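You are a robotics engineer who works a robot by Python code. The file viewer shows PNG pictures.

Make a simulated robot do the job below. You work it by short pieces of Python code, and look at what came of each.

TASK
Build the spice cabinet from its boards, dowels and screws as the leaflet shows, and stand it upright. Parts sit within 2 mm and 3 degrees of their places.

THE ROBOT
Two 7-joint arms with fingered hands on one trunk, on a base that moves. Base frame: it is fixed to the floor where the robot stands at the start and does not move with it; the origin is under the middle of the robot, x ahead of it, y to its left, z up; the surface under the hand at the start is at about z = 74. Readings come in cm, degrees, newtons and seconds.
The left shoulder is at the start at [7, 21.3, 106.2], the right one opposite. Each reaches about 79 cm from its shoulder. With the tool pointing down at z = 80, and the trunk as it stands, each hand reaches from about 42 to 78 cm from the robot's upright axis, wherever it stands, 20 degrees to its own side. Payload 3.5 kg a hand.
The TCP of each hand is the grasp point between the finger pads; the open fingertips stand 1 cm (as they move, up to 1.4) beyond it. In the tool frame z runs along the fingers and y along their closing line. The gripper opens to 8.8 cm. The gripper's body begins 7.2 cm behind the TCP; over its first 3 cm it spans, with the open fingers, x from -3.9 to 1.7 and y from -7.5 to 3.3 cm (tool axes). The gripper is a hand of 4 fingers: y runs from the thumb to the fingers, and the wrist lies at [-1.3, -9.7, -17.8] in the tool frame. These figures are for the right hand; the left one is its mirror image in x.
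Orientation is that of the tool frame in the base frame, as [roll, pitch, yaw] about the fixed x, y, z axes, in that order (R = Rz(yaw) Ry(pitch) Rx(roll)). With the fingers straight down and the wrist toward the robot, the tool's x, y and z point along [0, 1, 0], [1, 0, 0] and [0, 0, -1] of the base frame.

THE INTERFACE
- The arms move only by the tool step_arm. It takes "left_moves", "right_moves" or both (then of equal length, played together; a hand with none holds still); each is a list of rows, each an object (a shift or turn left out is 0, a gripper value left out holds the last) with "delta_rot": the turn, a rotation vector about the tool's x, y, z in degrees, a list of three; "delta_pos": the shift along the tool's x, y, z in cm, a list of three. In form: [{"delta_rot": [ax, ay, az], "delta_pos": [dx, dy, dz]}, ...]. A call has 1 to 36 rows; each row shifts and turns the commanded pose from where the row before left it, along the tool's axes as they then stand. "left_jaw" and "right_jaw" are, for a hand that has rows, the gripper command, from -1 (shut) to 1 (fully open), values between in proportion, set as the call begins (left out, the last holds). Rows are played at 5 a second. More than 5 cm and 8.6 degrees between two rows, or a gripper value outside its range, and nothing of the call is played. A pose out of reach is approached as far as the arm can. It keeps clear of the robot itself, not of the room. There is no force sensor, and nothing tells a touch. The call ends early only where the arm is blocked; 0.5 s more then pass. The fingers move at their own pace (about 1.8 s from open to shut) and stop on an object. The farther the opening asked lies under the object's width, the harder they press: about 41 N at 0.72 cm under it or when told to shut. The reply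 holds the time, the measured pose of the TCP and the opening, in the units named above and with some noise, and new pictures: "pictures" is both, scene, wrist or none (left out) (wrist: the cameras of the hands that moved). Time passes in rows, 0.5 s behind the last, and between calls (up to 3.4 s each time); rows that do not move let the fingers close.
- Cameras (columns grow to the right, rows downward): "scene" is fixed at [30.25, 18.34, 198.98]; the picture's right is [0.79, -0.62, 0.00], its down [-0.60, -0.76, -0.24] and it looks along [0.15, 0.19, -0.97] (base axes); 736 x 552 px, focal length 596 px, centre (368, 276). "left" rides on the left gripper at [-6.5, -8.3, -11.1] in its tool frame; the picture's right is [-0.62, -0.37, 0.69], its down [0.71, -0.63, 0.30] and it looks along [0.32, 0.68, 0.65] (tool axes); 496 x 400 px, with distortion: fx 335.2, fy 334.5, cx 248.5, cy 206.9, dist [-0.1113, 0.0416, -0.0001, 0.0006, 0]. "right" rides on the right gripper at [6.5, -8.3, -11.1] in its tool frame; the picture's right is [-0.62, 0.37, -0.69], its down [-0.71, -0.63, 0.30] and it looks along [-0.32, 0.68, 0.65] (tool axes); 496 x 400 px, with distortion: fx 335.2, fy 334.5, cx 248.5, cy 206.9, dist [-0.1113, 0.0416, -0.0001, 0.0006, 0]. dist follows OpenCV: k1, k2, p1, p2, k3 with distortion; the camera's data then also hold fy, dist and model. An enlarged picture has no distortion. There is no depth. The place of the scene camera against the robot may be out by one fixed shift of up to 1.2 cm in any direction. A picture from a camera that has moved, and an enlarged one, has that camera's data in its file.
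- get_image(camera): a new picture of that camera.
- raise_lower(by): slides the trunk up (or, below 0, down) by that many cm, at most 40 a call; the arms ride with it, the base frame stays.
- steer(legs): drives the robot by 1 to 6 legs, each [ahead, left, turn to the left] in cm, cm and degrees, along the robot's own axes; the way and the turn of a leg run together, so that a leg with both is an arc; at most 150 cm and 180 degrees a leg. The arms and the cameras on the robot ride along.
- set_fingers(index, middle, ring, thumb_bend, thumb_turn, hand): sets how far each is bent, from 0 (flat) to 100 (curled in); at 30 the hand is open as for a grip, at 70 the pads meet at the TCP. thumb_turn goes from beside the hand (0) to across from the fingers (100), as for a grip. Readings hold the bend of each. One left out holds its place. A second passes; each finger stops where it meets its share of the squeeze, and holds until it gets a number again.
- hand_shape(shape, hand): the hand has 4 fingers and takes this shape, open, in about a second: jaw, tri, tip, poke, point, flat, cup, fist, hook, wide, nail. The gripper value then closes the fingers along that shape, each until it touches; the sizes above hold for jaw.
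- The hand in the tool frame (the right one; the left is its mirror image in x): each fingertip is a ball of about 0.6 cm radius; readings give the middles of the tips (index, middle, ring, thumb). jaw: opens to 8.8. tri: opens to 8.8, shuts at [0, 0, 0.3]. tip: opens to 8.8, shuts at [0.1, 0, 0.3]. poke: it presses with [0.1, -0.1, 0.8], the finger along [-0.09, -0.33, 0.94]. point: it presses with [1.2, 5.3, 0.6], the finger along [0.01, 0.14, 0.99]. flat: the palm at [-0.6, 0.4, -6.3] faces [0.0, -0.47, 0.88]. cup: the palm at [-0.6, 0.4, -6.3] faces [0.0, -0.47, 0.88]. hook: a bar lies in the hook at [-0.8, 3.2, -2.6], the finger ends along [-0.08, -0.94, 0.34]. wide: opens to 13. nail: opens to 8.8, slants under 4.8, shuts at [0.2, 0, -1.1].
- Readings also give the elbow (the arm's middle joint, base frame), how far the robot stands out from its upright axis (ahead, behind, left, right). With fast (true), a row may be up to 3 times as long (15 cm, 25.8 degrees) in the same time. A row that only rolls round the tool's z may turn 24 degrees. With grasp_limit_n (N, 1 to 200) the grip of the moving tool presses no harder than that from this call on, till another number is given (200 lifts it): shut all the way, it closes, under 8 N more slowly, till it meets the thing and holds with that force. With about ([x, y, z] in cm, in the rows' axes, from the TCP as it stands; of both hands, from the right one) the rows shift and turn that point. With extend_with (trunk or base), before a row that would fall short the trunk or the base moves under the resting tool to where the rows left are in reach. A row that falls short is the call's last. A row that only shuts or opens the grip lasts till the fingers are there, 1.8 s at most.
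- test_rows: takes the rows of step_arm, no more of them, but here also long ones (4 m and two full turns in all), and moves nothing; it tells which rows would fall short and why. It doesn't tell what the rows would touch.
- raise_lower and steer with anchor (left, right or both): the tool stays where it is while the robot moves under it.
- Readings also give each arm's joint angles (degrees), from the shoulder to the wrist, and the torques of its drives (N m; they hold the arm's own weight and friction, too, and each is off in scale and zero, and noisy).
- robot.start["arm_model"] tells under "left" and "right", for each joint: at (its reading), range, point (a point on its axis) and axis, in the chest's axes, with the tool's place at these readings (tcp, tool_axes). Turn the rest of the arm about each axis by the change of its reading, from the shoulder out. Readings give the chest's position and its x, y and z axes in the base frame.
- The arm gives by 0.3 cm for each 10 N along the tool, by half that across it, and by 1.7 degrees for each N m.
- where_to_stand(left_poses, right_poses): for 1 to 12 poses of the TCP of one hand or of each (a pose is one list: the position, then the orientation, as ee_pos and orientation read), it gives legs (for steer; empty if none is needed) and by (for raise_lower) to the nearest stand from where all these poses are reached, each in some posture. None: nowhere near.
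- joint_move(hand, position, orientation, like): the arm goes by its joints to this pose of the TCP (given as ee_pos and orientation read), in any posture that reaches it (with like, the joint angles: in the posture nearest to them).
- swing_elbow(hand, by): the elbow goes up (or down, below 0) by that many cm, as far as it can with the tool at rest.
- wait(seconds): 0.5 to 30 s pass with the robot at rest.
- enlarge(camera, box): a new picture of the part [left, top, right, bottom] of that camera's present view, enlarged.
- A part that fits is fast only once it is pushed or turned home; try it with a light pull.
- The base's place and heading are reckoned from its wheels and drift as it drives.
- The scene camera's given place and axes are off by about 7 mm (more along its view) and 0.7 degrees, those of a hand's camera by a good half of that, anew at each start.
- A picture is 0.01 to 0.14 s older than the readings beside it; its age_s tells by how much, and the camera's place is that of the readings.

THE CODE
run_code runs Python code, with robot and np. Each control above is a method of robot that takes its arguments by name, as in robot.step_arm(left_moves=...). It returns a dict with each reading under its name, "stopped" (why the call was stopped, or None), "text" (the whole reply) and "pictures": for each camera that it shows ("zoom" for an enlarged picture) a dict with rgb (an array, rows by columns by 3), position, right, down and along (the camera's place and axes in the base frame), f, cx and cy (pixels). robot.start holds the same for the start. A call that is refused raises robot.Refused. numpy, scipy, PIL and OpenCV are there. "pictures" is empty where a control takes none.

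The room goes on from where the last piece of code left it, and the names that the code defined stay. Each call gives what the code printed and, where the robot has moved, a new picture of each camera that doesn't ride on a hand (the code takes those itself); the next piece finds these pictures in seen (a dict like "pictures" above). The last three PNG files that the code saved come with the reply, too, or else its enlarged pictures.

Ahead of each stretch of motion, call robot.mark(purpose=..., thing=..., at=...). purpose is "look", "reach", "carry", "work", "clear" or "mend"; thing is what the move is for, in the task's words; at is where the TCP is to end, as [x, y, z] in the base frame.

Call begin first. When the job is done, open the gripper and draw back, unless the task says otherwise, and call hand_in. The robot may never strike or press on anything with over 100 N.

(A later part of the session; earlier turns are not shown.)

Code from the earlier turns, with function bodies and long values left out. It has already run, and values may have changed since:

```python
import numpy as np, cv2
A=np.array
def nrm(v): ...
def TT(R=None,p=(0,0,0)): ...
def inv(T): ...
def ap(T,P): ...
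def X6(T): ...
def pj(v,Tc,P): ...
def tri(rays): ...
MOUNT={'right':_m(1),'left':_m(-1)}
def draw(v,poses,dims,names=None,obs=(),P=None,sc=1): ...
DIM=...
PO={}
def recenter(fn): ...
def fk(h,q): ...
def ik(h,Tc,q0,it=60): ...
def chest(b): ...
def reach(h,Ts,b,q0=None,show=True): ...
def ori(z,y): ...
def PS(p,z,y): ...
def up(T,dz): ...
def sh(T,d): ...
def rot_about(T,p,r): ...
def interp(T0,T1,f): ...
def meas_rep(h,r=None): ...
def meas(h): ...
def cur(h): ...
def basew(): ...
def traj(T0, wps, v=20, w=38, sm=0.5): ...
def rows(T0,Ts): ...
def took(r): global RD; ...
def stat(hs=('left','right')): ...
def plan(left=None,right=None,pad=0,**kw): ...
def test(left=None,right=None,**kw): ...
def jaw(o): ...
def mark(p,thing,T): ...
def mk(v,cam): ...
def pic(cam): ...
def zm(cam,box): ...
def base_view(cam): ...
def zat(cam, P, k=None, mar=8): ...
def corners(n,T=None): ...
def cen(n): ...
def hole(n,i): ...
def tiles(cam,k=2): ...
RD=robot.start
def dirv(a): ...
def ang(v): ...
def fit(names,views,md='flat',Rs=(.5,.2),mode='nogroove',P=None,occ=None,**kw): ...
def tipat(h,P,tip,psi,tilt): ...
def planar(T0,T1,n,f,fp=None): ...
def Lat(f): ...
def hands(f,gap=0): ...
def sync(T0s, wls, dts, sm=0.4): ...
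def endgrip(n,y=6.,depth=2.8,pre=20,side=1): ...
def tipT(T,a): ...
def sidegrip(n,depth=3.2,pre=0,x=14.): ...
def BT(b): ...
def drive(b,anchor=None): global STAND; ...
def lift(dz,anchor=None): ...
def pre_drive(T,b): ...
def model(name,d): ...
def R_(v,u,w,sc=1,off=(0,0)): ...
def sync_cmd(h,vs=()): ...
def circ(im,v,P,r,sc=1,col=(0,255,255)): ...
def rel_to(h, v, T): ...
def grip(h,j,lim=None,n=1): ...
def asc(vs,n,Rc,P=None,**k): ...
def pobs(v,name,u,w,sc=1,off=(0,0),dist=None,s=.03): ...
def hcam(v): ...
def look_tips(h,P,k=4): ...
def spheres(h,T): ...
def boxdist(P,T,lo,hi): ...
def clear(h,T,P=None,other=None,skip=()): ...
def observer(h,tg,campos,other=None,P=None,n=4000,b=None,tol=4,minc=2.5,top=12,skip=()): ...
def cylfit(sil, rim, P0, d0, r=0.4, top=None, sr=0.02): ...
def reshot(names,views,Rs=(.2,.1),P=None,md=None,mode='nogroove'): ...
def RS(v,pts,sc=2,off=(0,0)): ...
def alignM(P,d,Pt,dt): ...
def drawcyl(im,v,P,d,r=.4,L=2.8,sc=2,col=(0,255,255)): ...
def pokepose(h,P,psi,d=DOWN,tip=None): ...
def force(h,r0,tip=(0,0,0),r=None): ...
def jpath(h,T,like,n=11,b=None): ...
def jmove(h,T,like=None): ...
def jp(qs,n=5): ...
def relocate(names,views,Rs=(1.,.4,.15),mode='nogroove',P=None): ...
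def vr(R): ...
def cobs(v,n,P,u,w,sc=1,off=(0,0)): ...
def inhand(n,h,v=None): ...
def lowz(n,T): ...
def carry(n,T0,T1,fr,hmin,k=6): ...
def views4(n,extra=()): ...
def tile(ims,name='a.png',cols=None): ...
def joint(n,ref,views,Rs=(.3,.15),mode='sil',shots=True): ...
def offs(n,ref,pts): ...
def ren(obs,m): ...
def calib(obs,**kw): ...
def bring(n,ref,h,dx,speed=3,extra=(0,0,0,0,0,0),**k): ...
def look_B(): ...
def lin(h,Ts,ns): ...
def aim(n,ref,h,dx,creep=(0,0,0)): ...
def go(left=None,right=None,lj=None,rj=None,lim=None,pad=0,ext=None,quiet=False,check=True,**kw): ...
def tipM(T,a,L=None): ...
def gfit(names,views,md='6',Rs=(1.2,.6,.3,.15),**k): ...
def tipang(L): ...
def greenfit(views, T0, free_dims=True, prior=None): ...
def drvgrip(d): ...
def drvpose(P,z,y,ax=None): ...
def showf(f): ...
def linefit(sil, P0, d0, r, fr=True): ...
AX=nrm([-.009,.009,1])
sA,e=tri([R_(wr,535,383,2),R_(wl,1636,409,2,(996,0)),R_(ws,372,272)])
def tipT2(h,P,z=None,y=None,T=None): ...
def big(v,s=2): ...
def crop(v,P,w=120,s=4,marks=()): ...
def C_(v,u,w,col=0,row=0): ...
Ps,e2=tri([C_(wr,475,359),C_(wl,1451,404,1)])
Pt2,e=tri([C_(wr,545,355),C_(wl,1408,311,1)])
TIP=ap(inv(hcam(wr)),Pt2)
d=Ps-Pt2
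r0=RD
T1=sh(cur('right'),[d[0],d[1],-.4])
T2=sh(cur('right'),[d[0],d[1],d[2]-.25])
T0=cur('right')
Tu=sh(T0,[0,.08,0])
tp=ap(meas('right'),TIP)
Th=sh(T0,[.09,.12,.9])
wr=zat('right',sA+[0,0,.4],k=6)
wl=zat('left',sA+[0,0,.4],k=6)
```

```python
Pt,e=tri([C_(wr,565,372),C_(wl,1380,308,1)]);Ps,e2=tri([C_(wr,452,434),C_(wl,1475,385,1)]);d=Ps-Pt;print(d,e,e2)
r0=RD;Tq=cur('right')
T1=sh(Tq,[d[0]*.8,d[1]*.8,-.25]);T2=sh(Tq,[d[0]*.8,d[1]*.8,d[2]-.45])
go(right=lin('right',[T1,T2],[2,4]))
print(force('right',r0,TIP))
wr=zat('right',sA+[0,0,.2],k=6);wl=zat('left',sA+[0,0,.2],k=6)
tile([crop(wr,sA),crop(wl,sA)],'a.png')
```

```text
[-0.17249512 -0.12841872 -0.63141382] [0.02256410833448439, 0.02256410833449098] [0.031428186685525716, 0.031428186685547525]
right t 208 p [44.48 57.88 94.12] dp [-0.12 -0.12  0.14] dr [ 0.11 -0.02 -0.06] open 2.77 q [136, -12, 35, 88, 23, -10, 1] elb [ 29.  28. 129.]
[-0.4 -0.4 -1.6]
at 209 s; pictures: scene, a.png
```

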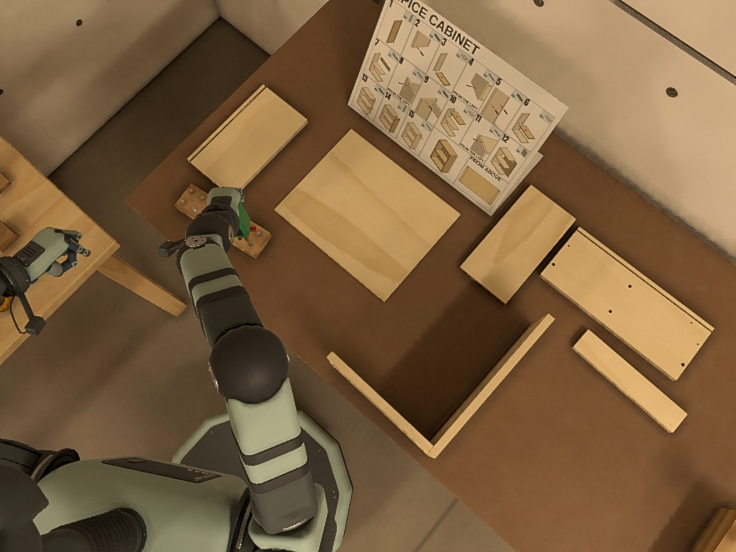

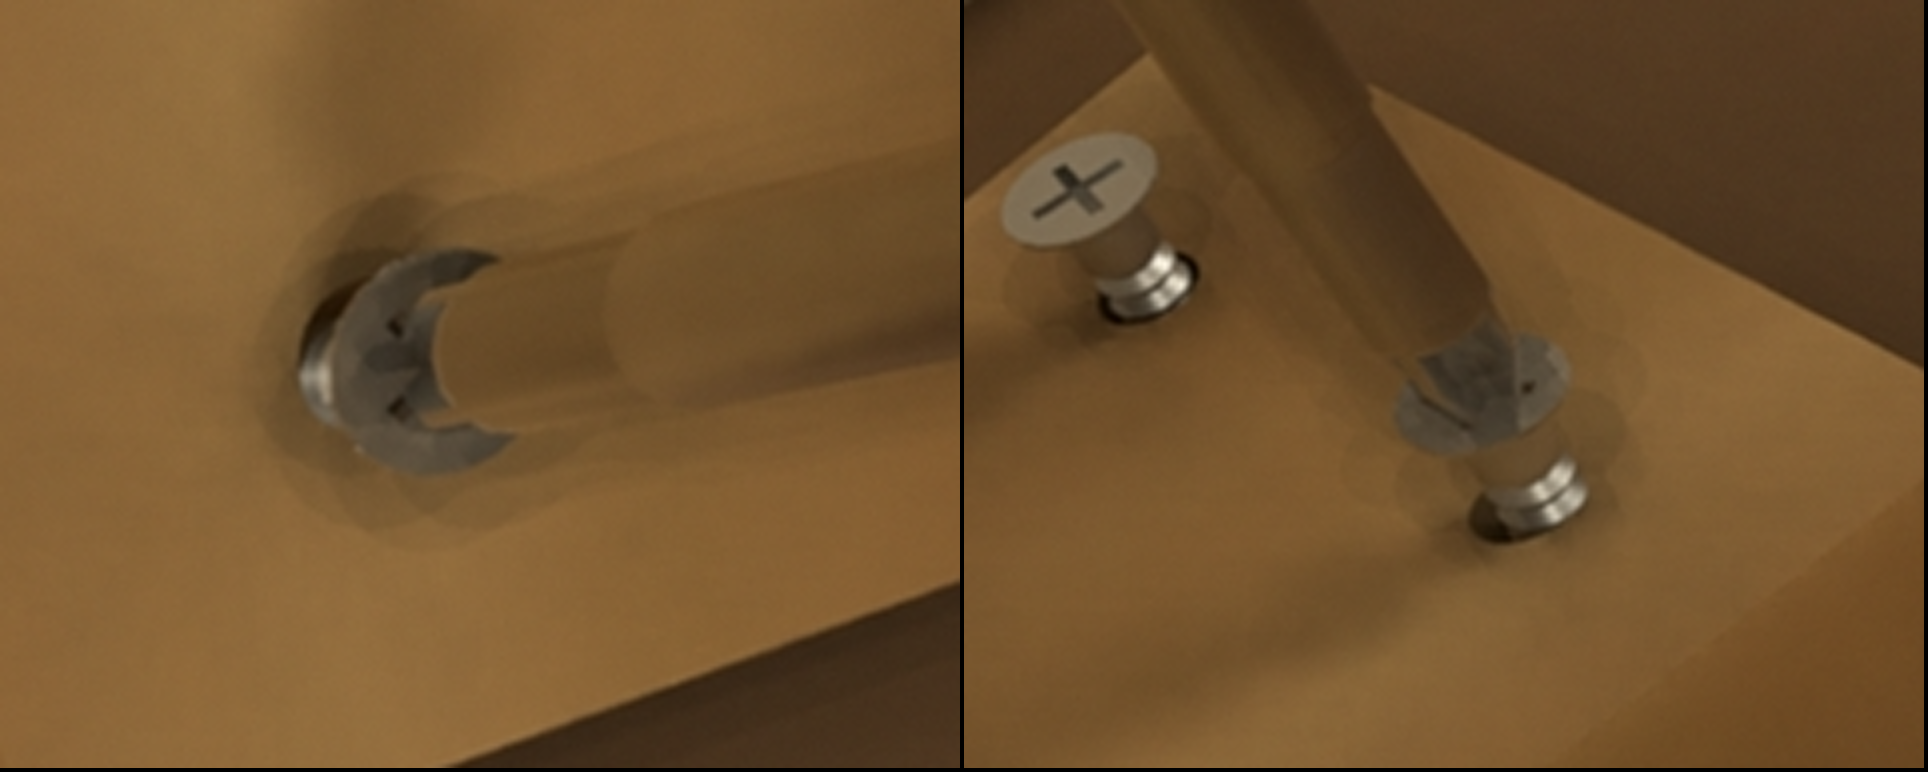

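```python
T3=sh(cur('right'),[.05,.08,-.3])
go(right=lin('right',[T3],[3]))
print(force('right',r0,TIP))
wr=zat('right',sA+[0,0,.2],k=6);wl=zat('left',sA+[0,0,.2],k=6)
tile([crop(wr,sA),crop(wl,sA)],'a.png')
```

```text
right t 209 p [44.56 57.91 94.16] dp [-0.08 -0.17  0.48] dr [ 0.32 -0.23 -0.07] open 2.78 q [136, -12, 34, 88, 23, -10, 1] elb [ 30.  28. 129.]
[-0.8 -1.  -7.3]
at 210 s; pictures: scene, a.png
```

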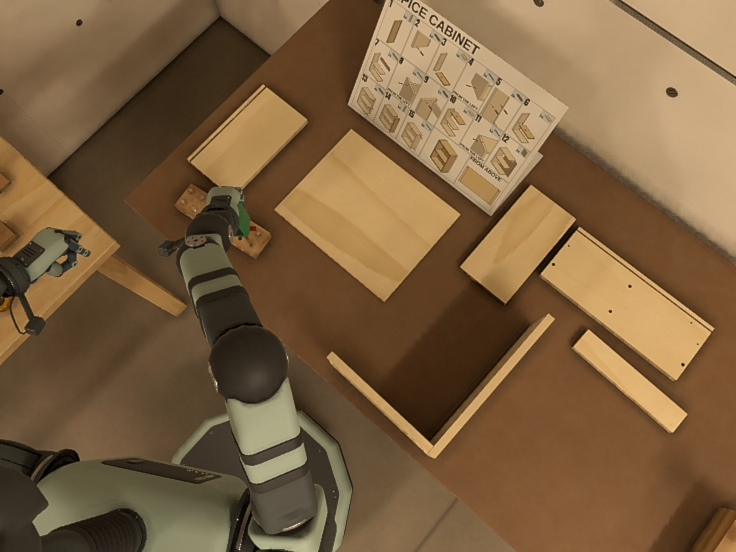

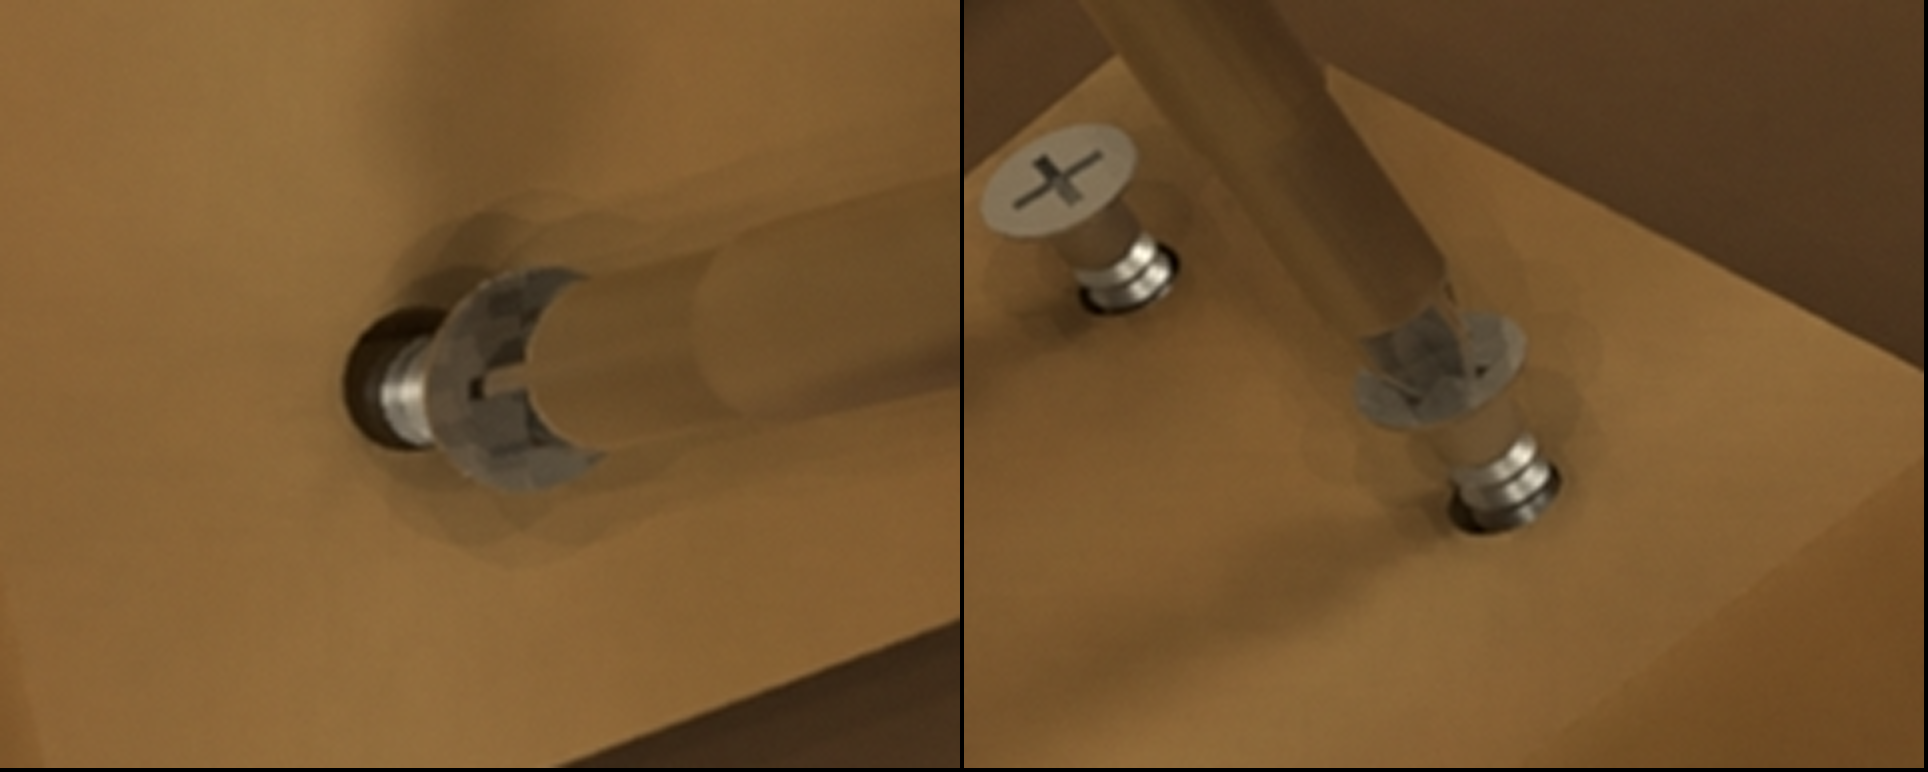

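```python
wr_a=wr
T4=sh(cur('right'),[0,.02,.4]);T5=sh(T4,[0,0,.9])
mark('carry','screw for the bottom',T5)
go(right=lin('right',[T4,T5],[2,3]))
print(force('right',r0,TIP))
wr=zat('right',sA+[0,0,.6],k=6);wl=zat('left',sA+[0,0,.6],k=6)
tile([crop(wr,sA+[0,0,.4]),crop(wl,sA+[0,0,.4])],'a.png')
```

```text
right t 212 p [44.45 57.84 95.1 ] dp [-0.2  -0.26  0.12] dr [ 0.11  0.12 -0.06] open 2.78 q [137, -12, 35, 88, 23, -12, 1] elb [ 29.  28. 129.]
[-0.6 -0.9  2. ]
at 212 s; pictures: scene, a.png
```

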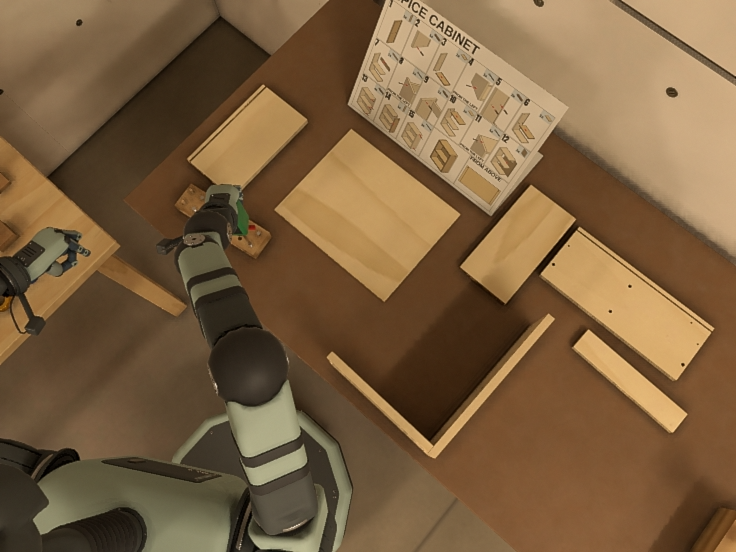

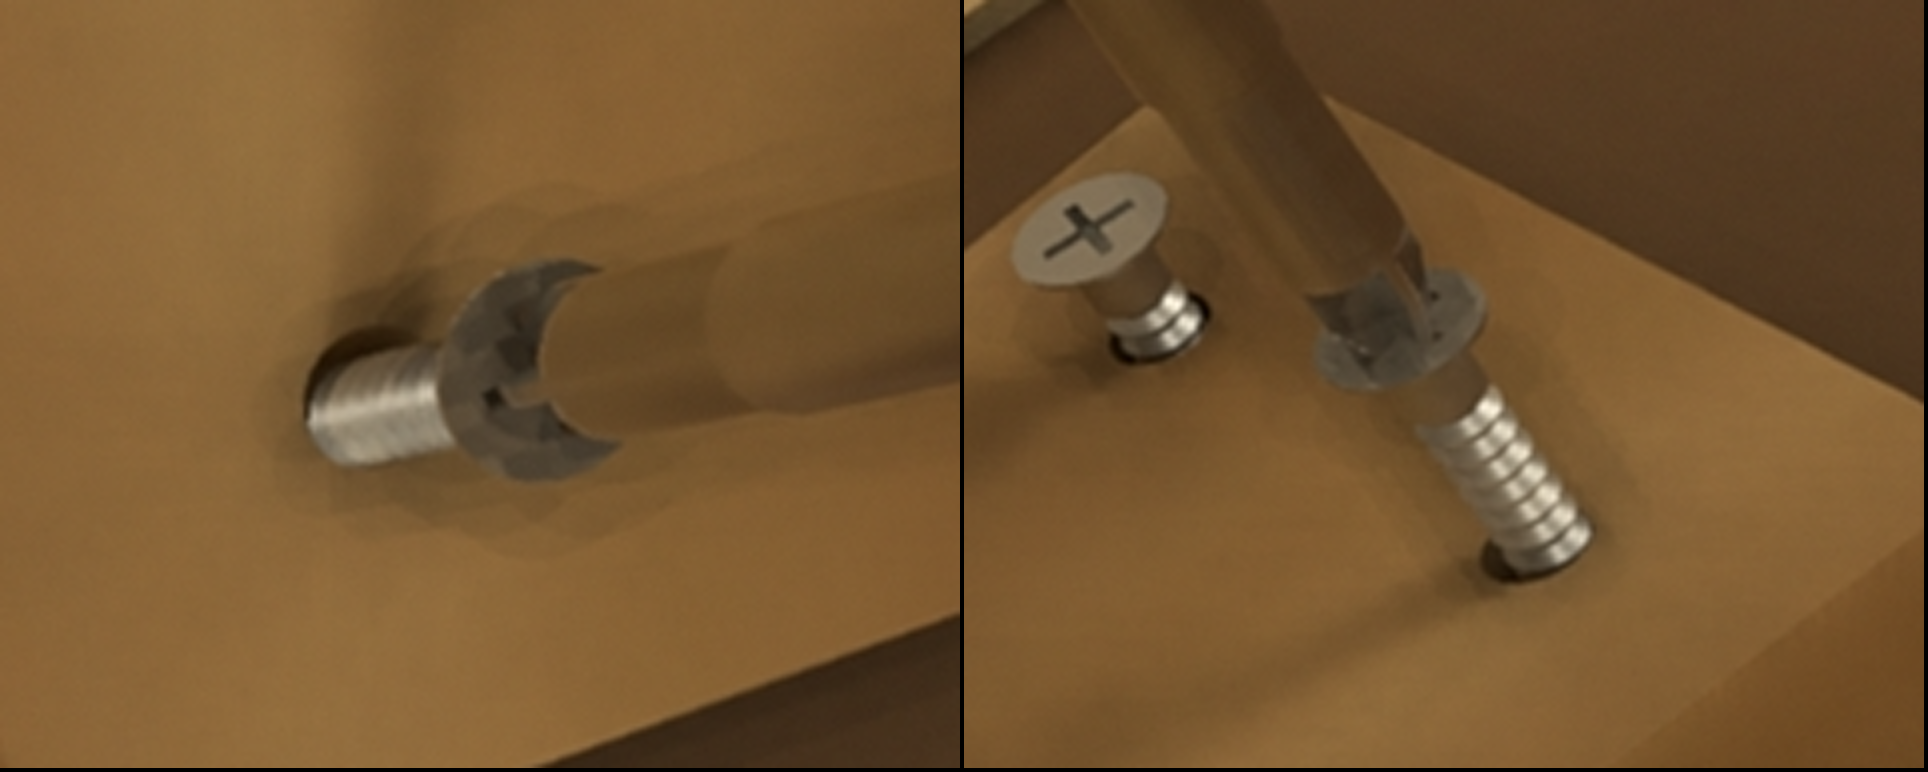

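```python
T6=sh(cur('right'),[.02,.07,0])
mark('carry','screw for the bottom',up(T6,16))
go(right=[(up(T6,.6),3),(up(T6,3.5),5),(up(T6,16),14)])
tp=ap(meas('right'),TIP)
wr=zat('right',tp+[0,0,-1.5],k=6);wl=zat('left',tp+[0,0,-1.5],k=5)
tile([big(wr),big(wl)],'a.png')
```

```text
right t 215 p [ 44.31  57.94 111.11] dp [-0.35 -0.23  0.13] dr [ 0.11  0.12 -0.06] open 2.77 q [151, -10, 37, 74, 25, -37, -3] elb [ 25.  24. 134.]
at 215 s; pictures: scene, a.png
```

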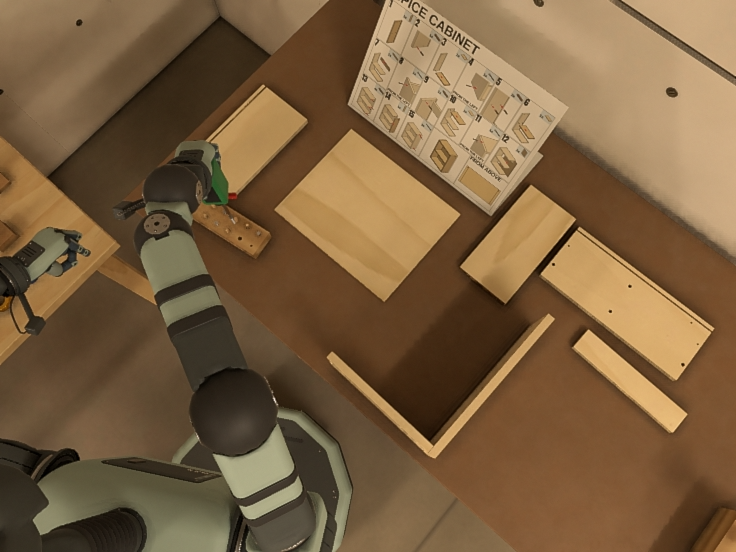

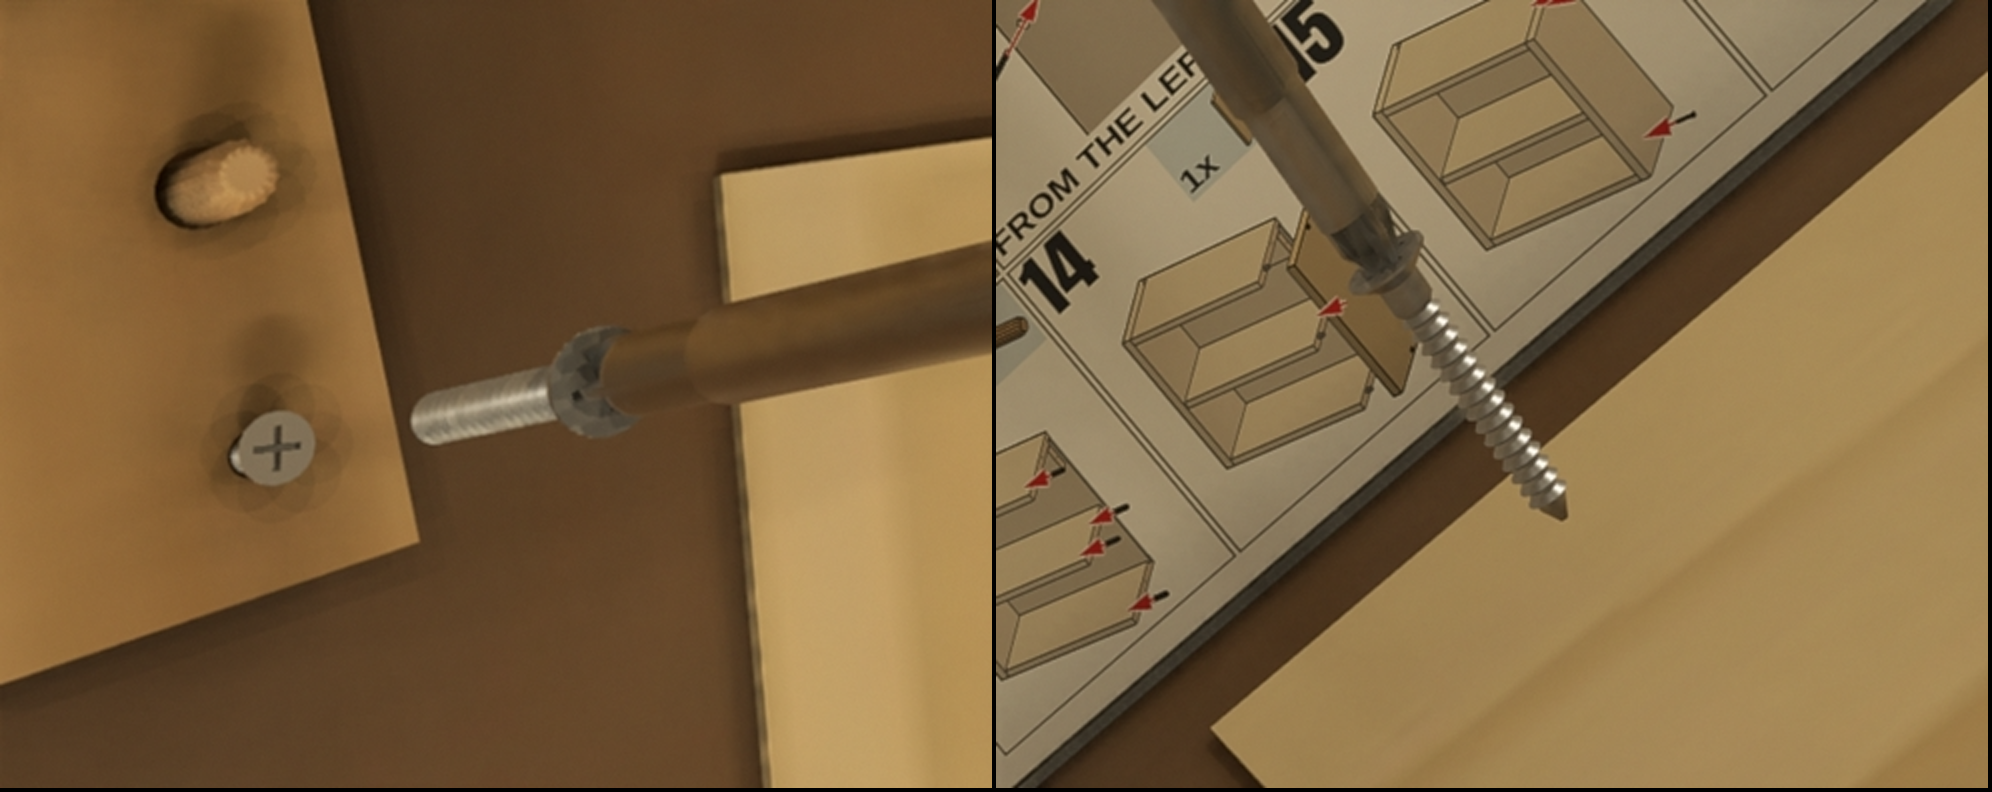

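```python
Hd,e=tri([R_(wr,600,381,2),R_(wl,1386,262,2,(996,0))]);Sp,e2=tri([R_(wr,420,423,2),R_(wl,1564,519,2,(996,0))])
Hh=hcam(wr);print(e,e2,np.linalg.norm(Hd-Sp));HEAD=ap(inv(Hh),Hd);SPT=ap(inv(Hh),Sp);print(HEAD,SPT,nrm(SPT-HEAD))
sil=RS(wl,[(1152,2),(1226,106),(1242,2),(1298,72)],off=(996,0))+RS(wr,[(715,311),(990,242),(735,404),(990,352)])
P,d,r,res=linefit(sil,Hd,[0,0,1],.32);print(ap(inv(Hh),P),Hh[:3,:3].T@-d,r,res)
print(RD['right_fingertips'])
h5=hole('L',5);X=PO['L'][:3,0];print(h5,X)
def scr(P,z,y,pt=None):
    R=ori(z,y);R=alignM(np.zeros(3),R@AX,np.zeros(3),nrm(z))[:3,:3]@R
    return TT(R,A(P)-R@(SPT if pt is None else pt))
for y in([1,0,0],[1,0,-.5],[1,0,-1],[.5,0,-1]):
  Ts=[scr(h5-X*3,X,y),scr(h5+X*3.5,X,y)]
  print(y,Ts[0][:3,3].round(1),[round(clear('right',T),1) if np.isscalar(clear('right',T)) else clear('right',T) for T in Ts])
  for b in([-10,5,0,100],[-10,5,0,110],[-10,-5,10,100],[-5,-15,20,100]):
    print(b,end=' ');reach('right',Ts[1:],b,RD['right_joint angles'])
```

```text
[0.022277236793930805, 0.022277236793943844] [0.03483408697152947, 0.034834086971547426] 3.4938812801717627
[-0.92958386  0.11224787 16.17250587] [-0.94073498  0.1427718  19.66623602] [-0.00319162  0.00873639  0.99995674]
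[-1.27065574  0.41298589 16.1657381 ] [ 0.01298294 -0.0131081   0.9998298 ] 0.3234505379112707 [-0.014 -0.007 -0.035  0.009  0.008  0.014  0.009  0.017  0.   ]
[[0.31, 2.41, 0.34], [-0.98, 2.36, 0.45], [-2.29, 2.39, 0.04], [-0.2, -2.38, 0.12]]
[37.53746845  1.08170909 82.98455114] [0.03055937 0.99953295 0.        ]
[1, 0, 0] [ 36.9 -21.6  83.7] [np.float64(5.0), np.float64(4.9)]
[-10, 5, 0, 100]  q [101.  72.  30. 108. -45. -21. -11.] err 0.0 mar 36 elb [  8. -44. 100.] wr [ 27. -33.  82.]
[-10, 5, 0, 110]  q [ 61.  65.  61.  92. -49. -28. -14.] err 0.0 mar 35 elb [  9. -42. 102.] wr [ 27. -33.  82.]
[-10, -5, 10, 100]  q [102.  75.  25. 123. -47.  -6. -23.] err 0.0 mar 21 elb [ 15. -51.  99.] wr [ 27. -33.  82.]
[-5, -15, 20, 100]  q [ 67.  77.  48. 140. -57.   7. -48.] err 0.0 mar 4 elb [ 26. -56.  95.] wr [ 27. -33.  82.]
[1, 0, -0.5] [ 37.2 -21.6  83.7] [np.float64(4.4), np.float64(4.4)]
[-10, 5, 0, 100]  q [126.  71.  14. 113. -25. -20.  12.] err 0.0 mar 31 elb [  7. -44. 104.] wr [ 28. -33.  87.]
[-10, 5, 0, 110]  q [ 94.  62.  25.  99. -43. -19.  10.] err 0.0 mar 41 elb [ 12. -42. 108.] wr [ 28. -33.  87.]
[-10, -5, 10, 100]  q [134.  77.   6. 128. -23.  -2.   6.] err 0.0 mar 16 elb [ 13. -52. 103.] wr [ 28. -33.  87.]
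[-5, -15, 20, 100]  q [121.  63.  -5. 142. -56.  19. -12.] err 2.7 mar 2 elb [ 30. -53. 104.] wr [ 29. -33.  86.]
[1, 0, -1] [ 37.4 -21.6  83.5] [np.float64(3.2), np.float64(3.2)]
[-10, 5, 0, 100]  q [127.  74.  26. 112.  -1. -25.  25.] err 0.0 mar 32 elb [  6. -44. 104.] wr [ 29. -33.  89.]
[-10, 5, 0, 110]  q [106.  57.  15. 100. -35. -21.  29.] err 0.0 mar 44 elb [ 14. -41. 112.] wr [ 29. -33.  89.]
[-10, -5, 10, 100]  q [119.  85.  39. 127.   8.  -6.  24.] err 0.0 mar 17 elb [ 10. -53. 100.] wr [ 29. -33.  89.]
[-5, -15, 20, 100]  q [117.  91.  35. 142.   3.  18.  21.] err 3.3 mar 2 elb [ 21. -60.  98.] wr [ 31. -34.  89.]
[0.5, 0, -1] [ 37.5 -21.6  83.3] [np.float64(2.3), np.float64(2.3)]
[-10, 5, 0, 100]  q [125.  71.  33. 108.  11. -33.  40.] err 0.0 mar 36 elb [  8. -44. 105.] wr [ 32. -33.  91.]
[-10, 5, 0, 110]  q [111.  53.  13.  98. -27. -29.  46.] err 0.0 mar 46 elb [ 15. -39. 114.] wr [ 32. -33.  91.]
[-10, -5, 10, 100]  q [119.  82.  46. 123.  20. -15.  43.] err 0.0 mar 21 elb [ 12. -52. 101.] wr [ 32. -33.  91.]
[-5, -15, 20, 100]  q [117.  89.  46. 142.  20.   9.  49.] err 0.6 mar 2 elb [ 22. -59.  99.] wr [ 32. -33.  91.]
at 215 s; pictures: none, as the robot has not moved
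```

```python
LB=PO['L']
def cabT(p,z,y,L=None):
    L=PO['L'] if L is None else L
    return L@PS(p,z,y)
TLg=cabT([6.3,14-3.4,.75],[0,-1,0],[0,0,1]);print(TLg.round(2))
YD=[1,0,-.7];TRp=scr(h5-X*2,X,YD);TRe=scr(h5+X*3.5,X,YD)
for b in([-10,5,0,110],[-12,0,0,110],[-14,0,0,110],[-12,-3,5,110]):
    print(b);reach('right',[TRp,TRe],b,RD['right_joint angles']);reach('left',[up(TLg,8),TLg],b,RD['left_joint angles'])
    M=BT(b)@inv(BT(basew()));print(' after drive',(M@cur('left'))[:3,3].round(0),ap(M@cur('right'),SPT).round(0))
print(pj(base_view('left'),TLg@MOUNT['left'],[h5,h5-X*3]),(TLg@MOUNT['left'])[:3,3],clear('left',TLg,other=TRe,skip=('B',)))
```

```text
[[ 3.000e-02  1.000e+00  0.000e+00  3.773e+01]
 [ 1.000e+00 -3.000e-02  0.000e+00  7.380e+00]
 [ 0.000e+00  0.000e+00 -1.000e+00  8.458e+01]
 [ 0.000e+00  0.000e+00  0.000e+00  1.000e+00]]
[-10, 5, 0, 110]
 q [100.  66.  21.  93. -37. -30.  19.] err 0.0 mar 47 elb [ 10. -43. 110.] wr [ 28. -38.  88.]
 q [ 98.  63.  26. 100. -34. -21.  16.] err 0.0 mar 44 elb [ 12. -42. 110.] wr [ 28. -33.  88.]
 q [132.   6.  57. 115.  57.   9.  13.] err 0.0 mar 27 elb [ 20.  27. 129.] wr [ 28.   9. 110.]
 q [119.   4.  53. 113.  56.  21.  14.] err 0.0 mar 27 elb [ 24.  26. 123.] wr [ 28.   9. 102.]
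 after drive [ 34.  31. 100.] [47.  9. 91.]
[-12, 0, 0, 110]
 q [ 99.  58.  21.  95. -40. -21.  22.] err 0.0 mar 44 elb [ 12. -46. 110.] wr [ 28. -38.  88.]
 q [ 96.  54.  27. 101. -36. -13.  19.] err 0.0 mar 43 elb [ 14. -44. 109.] wr [ 28. -33.  88.]
 q [131.  16.  53. 116.  55.  11.   4.] err 0.0 mar 28 elb [ 18.  27. 128.] wr [ 28.   9. 110.]
 q [120.  13.  48. 114.  50.  23.   4.] err 0.0 mar 30 elb [ 21.  26. 123.] wr [ 28.   9. 102.]
 after drive [ 32.  26. 100.] [45.  4. 91.]
[-14, 0, 0, 110]
 q [ 97.  55.  24.  90. -41. -22.  26.] err 0.0 mar 43 elb [ 11. -45. 109.] wr [ 28. -38.  88.]
 q [ 95.  52.  29.  96. -36. -14.  22.] err 0.0 mar 48 elb [ 13. -44. 109.] wr [ 28. -33.  88.]
 q [129.  16.  53. 111.  53.  10.  -0.] err 0.0 mar 31 elb [ 17.  27. 127.] wr [ 28.   9. 110.]
 q [118.  13.  49. 109.  49.  21.  -0.] err 0.0 mar 35 elb [ 20.  26. 122.] wr [ 28.   9. 102.]
 after drive [ 30.  26. 100.] [43.  4. 91.]
[-12, -3, 5, 110]
 q [102.  63.  18. 102. -39. -16.  18.] err 0.0 mar 42 elb [ 14. -48. 110.] wr [ 28. -38.  88.]
 q [ 97.  58.  26. 106. -36.  -8.  16.] err 0.0 mar 38 elb [ 16. -46. 109.] wr [ 28. -33.  88.]
 q [129.  17.  55. 113.  53.  11.  -3.] err 0.0 mar 31 elb [ 16.  27. 127.] wr [ 28.   9. 110.]
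 q [118.  14.  51. 112.  49.  23.  -4.] err 0.0 mar 32 elb [ 19.  26. 122.] wr [ 28.   9. 102.]
 after drive [ 30.  27. 100.] [44.  6. 91.]
[[380.0982411  176.88602695]
 [433.08833007 122.39361333]] [29.23523306  1.13544527 95.68455114] 3.500000000000001
at 215 s; pictures: none, as the robot has not moved
```

```python
bH=[-12,0,0]
mark('carry','screw for the bottom',TRp)
drive(bH)
took(robot.hand_shape(shape='jaw',hand='left'))
vR=tiles('right');vL=tiles('left')
relocate(['S','K','R','Ra','L','B'],vR+vL)
tile([draw(pic('right'),PO,DIM),draw(pic('left'),PO,DIM)],'a.png');stat()
```

```text
base [-12.    0.    0.3 109.9]
edges 741 med 0.014 p90 0.046 | pts 11 med 0.017 max 0.063
stand 6 shift at work [ 0.18 -0.43 -0.  ] yaw -0.31 [0.05 0.05 0.07]
left t 218 p [ 31.94  25.97 100.1 ] dp [-0.25  0.08  0.1 ] dr [-0.3  -0.17 -0.08] open 7.96 q [159, 89, 45, 138, 54, 8, -57] elb [ -2.  51. 111.]
right t 218 p [ 44.55   5.23 111.06] dp [-0.6   0.13  0.08] dr [ 0.16  0.05 -0.06] open 2.77 q [151, -10, 37, 74, 25, -37, -3] elb [ 11. -14. 134.]
at 219 s; pictures: scene, a.png
```

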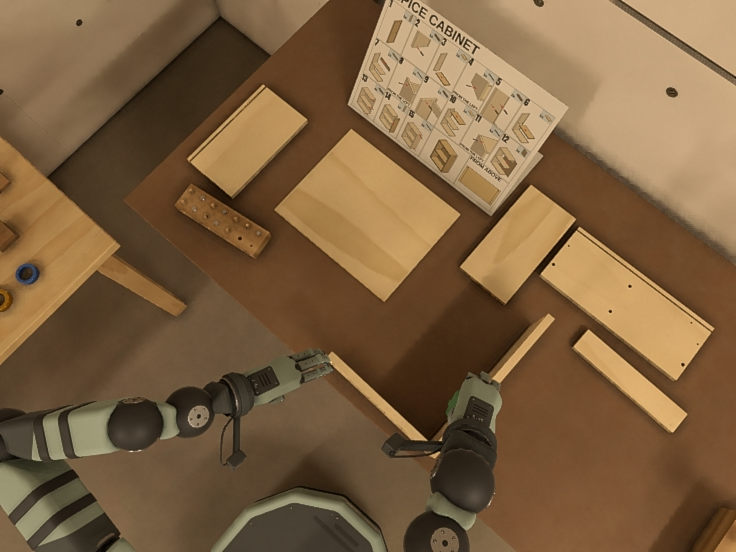

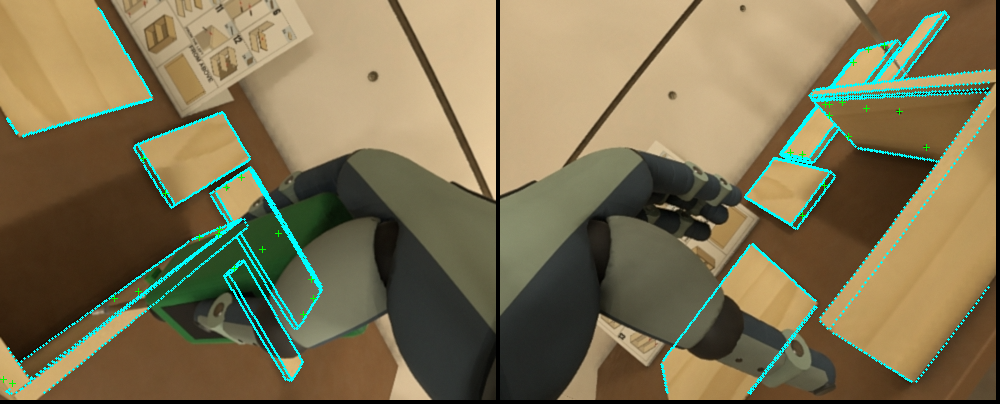

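```python
def ptpath(T0,T1,pt,Ps,fs):
    return [TT((R:=interp(T0,T1,f)[:3,:3]),A(P,float)-R@pt) for P,f in zip(Ps,fs)]
TLg=cabT([4.8,14-3.4,.75],[0,-1,0],[0,0,1])
TRp=scr(h5-X*1.5,X,YD);T0r=cur('right')
Wr=ptpath(T0r,TRp,SPT,[[44,-1,92],[42,-5,91],[40,-6,88],[38,-5,84.5],h5-X*3.5],[.15,.4,.65,.9,1])+[TRp]
T0l=cur('left');TLu=up(TLg,8)
Wl=[interp(T0l,TLu,.1),up(interp(T0l,TLu,.4),1),up(interp(T0l,TLu,.75),1),TLu,up(TLg,3),TLg]
PR,PL=sync([T0r,T0l],[Wr,Wl],[.6,.8,.8,.8,.6,.6])
print(len(PR),min(clear('left',a,other=b,skip=('B','L')) for a,b in zip(PL,PR)),min(clear('right',b) for b in PR))
print(np.round([ap(T,SPT) for T in PR[::2]],1))
test(left=PL,right=PR);reach('left',list(PL[::4]),basew(),RD['left_joint angles']);reach('right',list(PR[::4]),basew(),RD['right_joint angles'])
```

```text
23 9.484551143614642 3.785063898268933
[[45.1  3.8 91.3]
 [44.4  0.8 91.6]
 [43.3 -1.9 91.5]
 [42.3 -3.9 91. ]
 [41.3 -5.1 90.1]
 [40.3 -5.5 88.6]
 [39.3 -5.5 87. ]
 [38.3 -5.  85.3]
 [37.8 -4.1 84. ]
 [37.5 -2.4 83.1]
 [37.5 -1.1 83. ]
 [37.5 -0.4 83. ]]
23 rows: every row is in reach
left fingertips at the last pose, as now bent (base frame): [[40.3, 12.8, 84.7], [40.1, 14.2, 84.6], [39.8, 15.5, 84.9], [30.3, 11.7, 84.7]]
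right fingertips at the last pose, as now bent (base frame): [[41.5, -12.2, 82.5], [40.8, -12.3, 81.4], [40.0, -12.7, 80.2], [37.3, -12.9, 84.8]]
 q [120.  89.  82. 137.  55.   8. -57.] err 0.0 mar 7 elb [ -2.  51. 111.] wr [ 19.  33. 113.]
 q [122.  78.  79. 138.  58.  15. -45.] err 0.0 mar 6 elb [  3.  49. 114.] wr [ 20.  29. 113.]
 q [131.  52.  64. 134.  59.  20. -20.] err 0.0 mar 10 elb [ 11.  43. 122.] wr [ 23.  21. 113.]
 q [133.  26.  57. 124.  57.  15.  -1.] err 0.0 mar 20 elb [ 17.  32. 128.] wr [ 26.  12. 112.]
 q [129.  13.  53. 115.  54.  13.   6.] err 0.0 mar 29 elb [ 19.  25. 127.] wr [ 28.   7. 109.]
 q [122.  11.  50. 114.  52.  21.   7.] err 0.0 mar 30 elb [ 21.  24. 124.] wr [ 28.   7. 103.]
 q [137.  -3.  62.  66.  58. -26. -27.] err 0.0 mar 20 elb [ 16. -17. 131.] wr [ 37.   0. 129.]
 q [134.  25.  65.  80.  54. -25. -23.] err 0.0 mar 30 elb [ 16. -31. 128.] wr [ 38. -16. 127.]
 q [124.  50.  68.  89.  48. -27. -18.] err 0.0 mar 36 elb [ 13. -42. 121.] wr [ 38. -30. 119.]
 q [108.  68.  67.  95.  29. -29.  -9.] err 0.0 mar 49 elb [  8. -48. 113.] wr [ 35. -39. 106.]
 q [ 86.  73.  61.  96.  -2. -30.   4.] err 0.0 mar 48 elb [  6. -49. 108.] wr [ 30. -41.  92.]
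 q [ 79.  70.  58.  98. -14. -26.   9.] err 0.0 mar 46 elb [  7. -48. 106.] wr [ 28. -38.  88.]
at 219 s; pictures: scene
```

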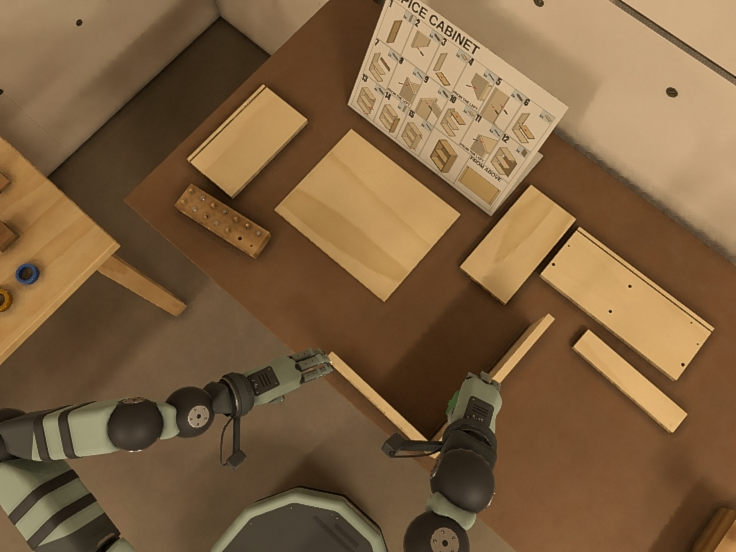

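```python
mark('carry','screw for the bottom',TRp)
go(left=PL,right=PR,lj=jaw(5),lim=200)
vL=tiles('left');vR=tiles('right')
reshot(['L','B'],vL+vR)
print(ap(inv(PO['L'])@hcam(vL[0]),A(RD['left_fingertips'])).round(2))
wr=zat('right',h5,k=6);wl=zat('left',h5-X,k=5);ws=zat('scene',h5,k=6)
tile([draw(wr,PO,DIM,['L'],P=[ap(hcam(wr),SPT)]),draw(wl,PO,DIM,['L'],P=[ap(hcam(wr),SPT)]),draw(ws,PO,DIM,['L'],P=[ap(hcam(wr),SPT)])],'a.png')
tile([draw(pic('right'),PO,DIM),draw(pic('left'),PO,DIM)],'b.png')
```

```text
left t 224 p [37.22  5.6  85.04] dp [-0.46 -0.28  0.46] dr [-0.31 -0.39 -0.07] open 5.13 q [122, 10, 49, 114, 51, 22, 8] elb [ 21.  24. 124.]
right t 224 p [ 36.57 -19.86  83.63] dp [-0.79  0.24  0.04] dr [ 0.24 -0.32 -0.3 ] open 2.77 q [94, 65, 34, 100, -29, -22, 15] elb [  9. -47. 109.]
edges 426 med 0.010 p90 0.052 | pts 2 med 0.005 max 0.018
[[ 4.07 10.51  3.48]
 [ 5.45 10.58  3.58]
 [ 6.86 10.8   3.53]
 [ 4.62 10.64 -2.8 ]]
at 224 s; pictures: scene, a.png, b.png
```

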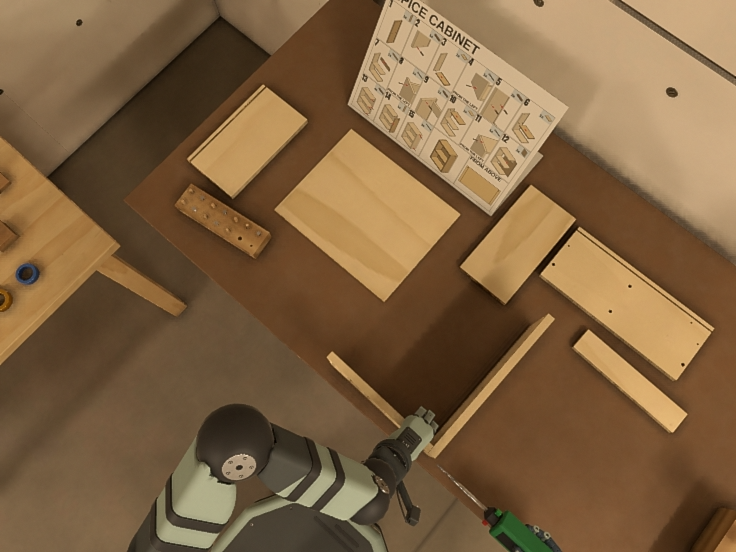

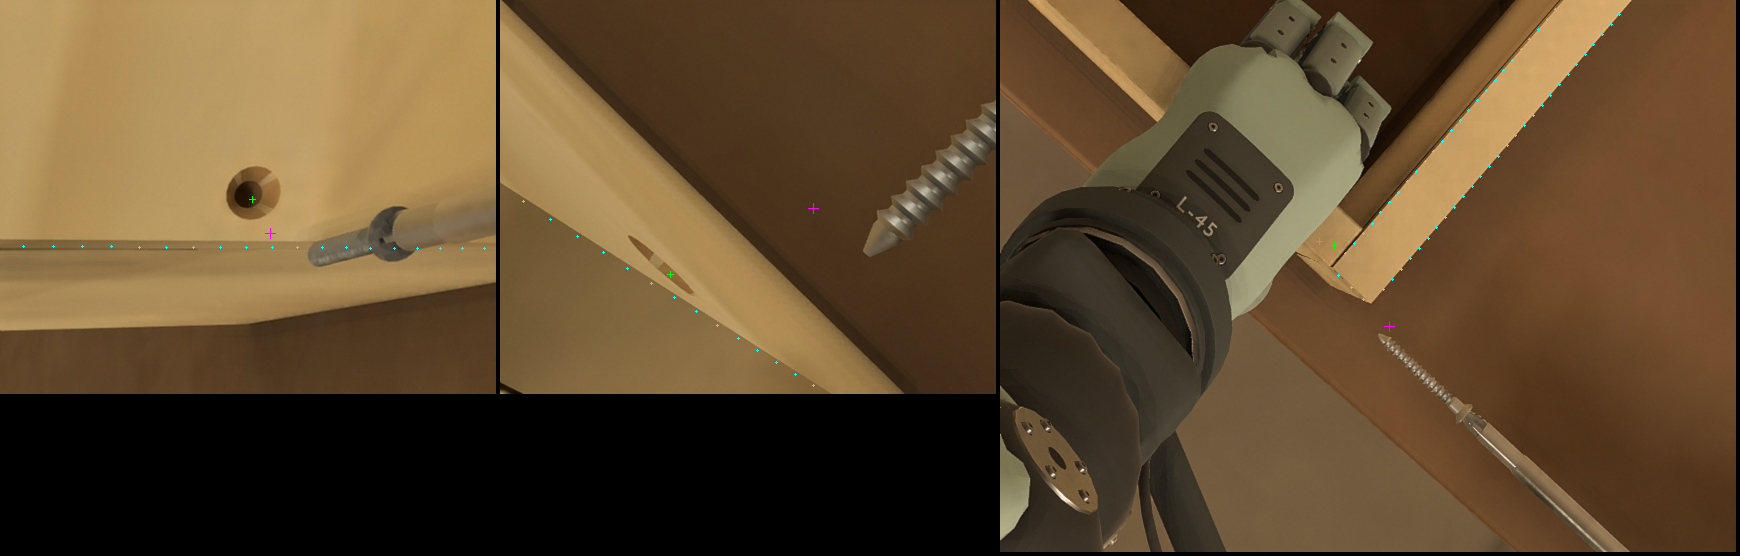

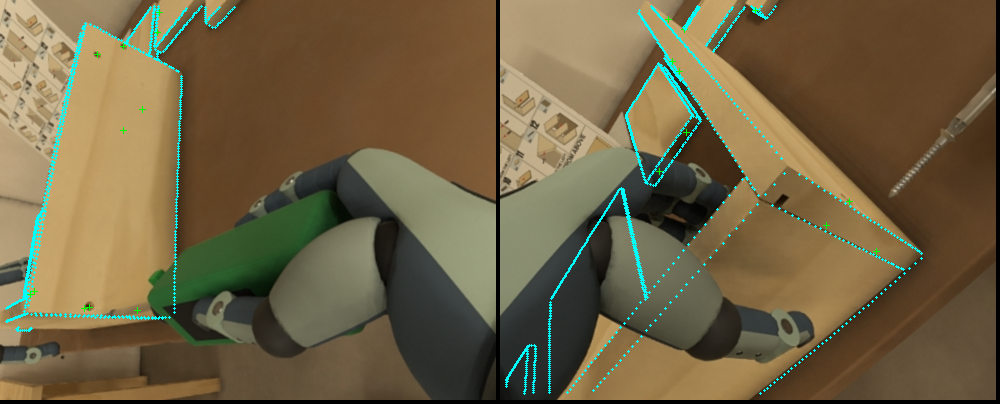

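```python
Tl=sh(cur('left'),[.4,.1,-.3])
mark('reach','bottom board (hold it while screwing)',Tl)
go(left=lin('left',[Tl],[2]),lj=-1,lim=200,pad=5)
rL0=RD
vL=tiles('left');vR=tiles('right');vS_=[zat('scene',corners('L'),k=3),zat('scene',corners('B'),k=3)]
gfit(['L','B'],vL+vR+vS_,md='flat',Rs=(.4,.2,.1));print(X6(PO['L']))
h5=hole('L',5);X=PO['L'][:3,0]
wr=zat('right',h5-X*2,k=6);wl=zat('left',h5-X*1.8,k=3);ws=zat('scene',h5-X*3,k=6)
tile([big(draw(wr,PO,DIM,['L'])),big(draw(wl,PO,DIM,['L']))],'a.png');tile([big(draw(ws,PO,DIM,['L']))],'b.png')
```

```text
left t 226 p [37.78  5.89 84.62] dp [-0.3  -0.09  0.34] dr [-0.31 -0.39 -0.07] open 0.98 q [121, 10, 48, 113, 50, 22, 6] elb [ 21.  25. 123.]
edges 620 med 0.018 p90 0.084 | pts 0 med 0.000 max 0.000
[36.66010932  1.12611656 73.98455114 70.10886363 67.97819951 67.97819951]
at 226 s; pictures: scene, a.png, b.png
```

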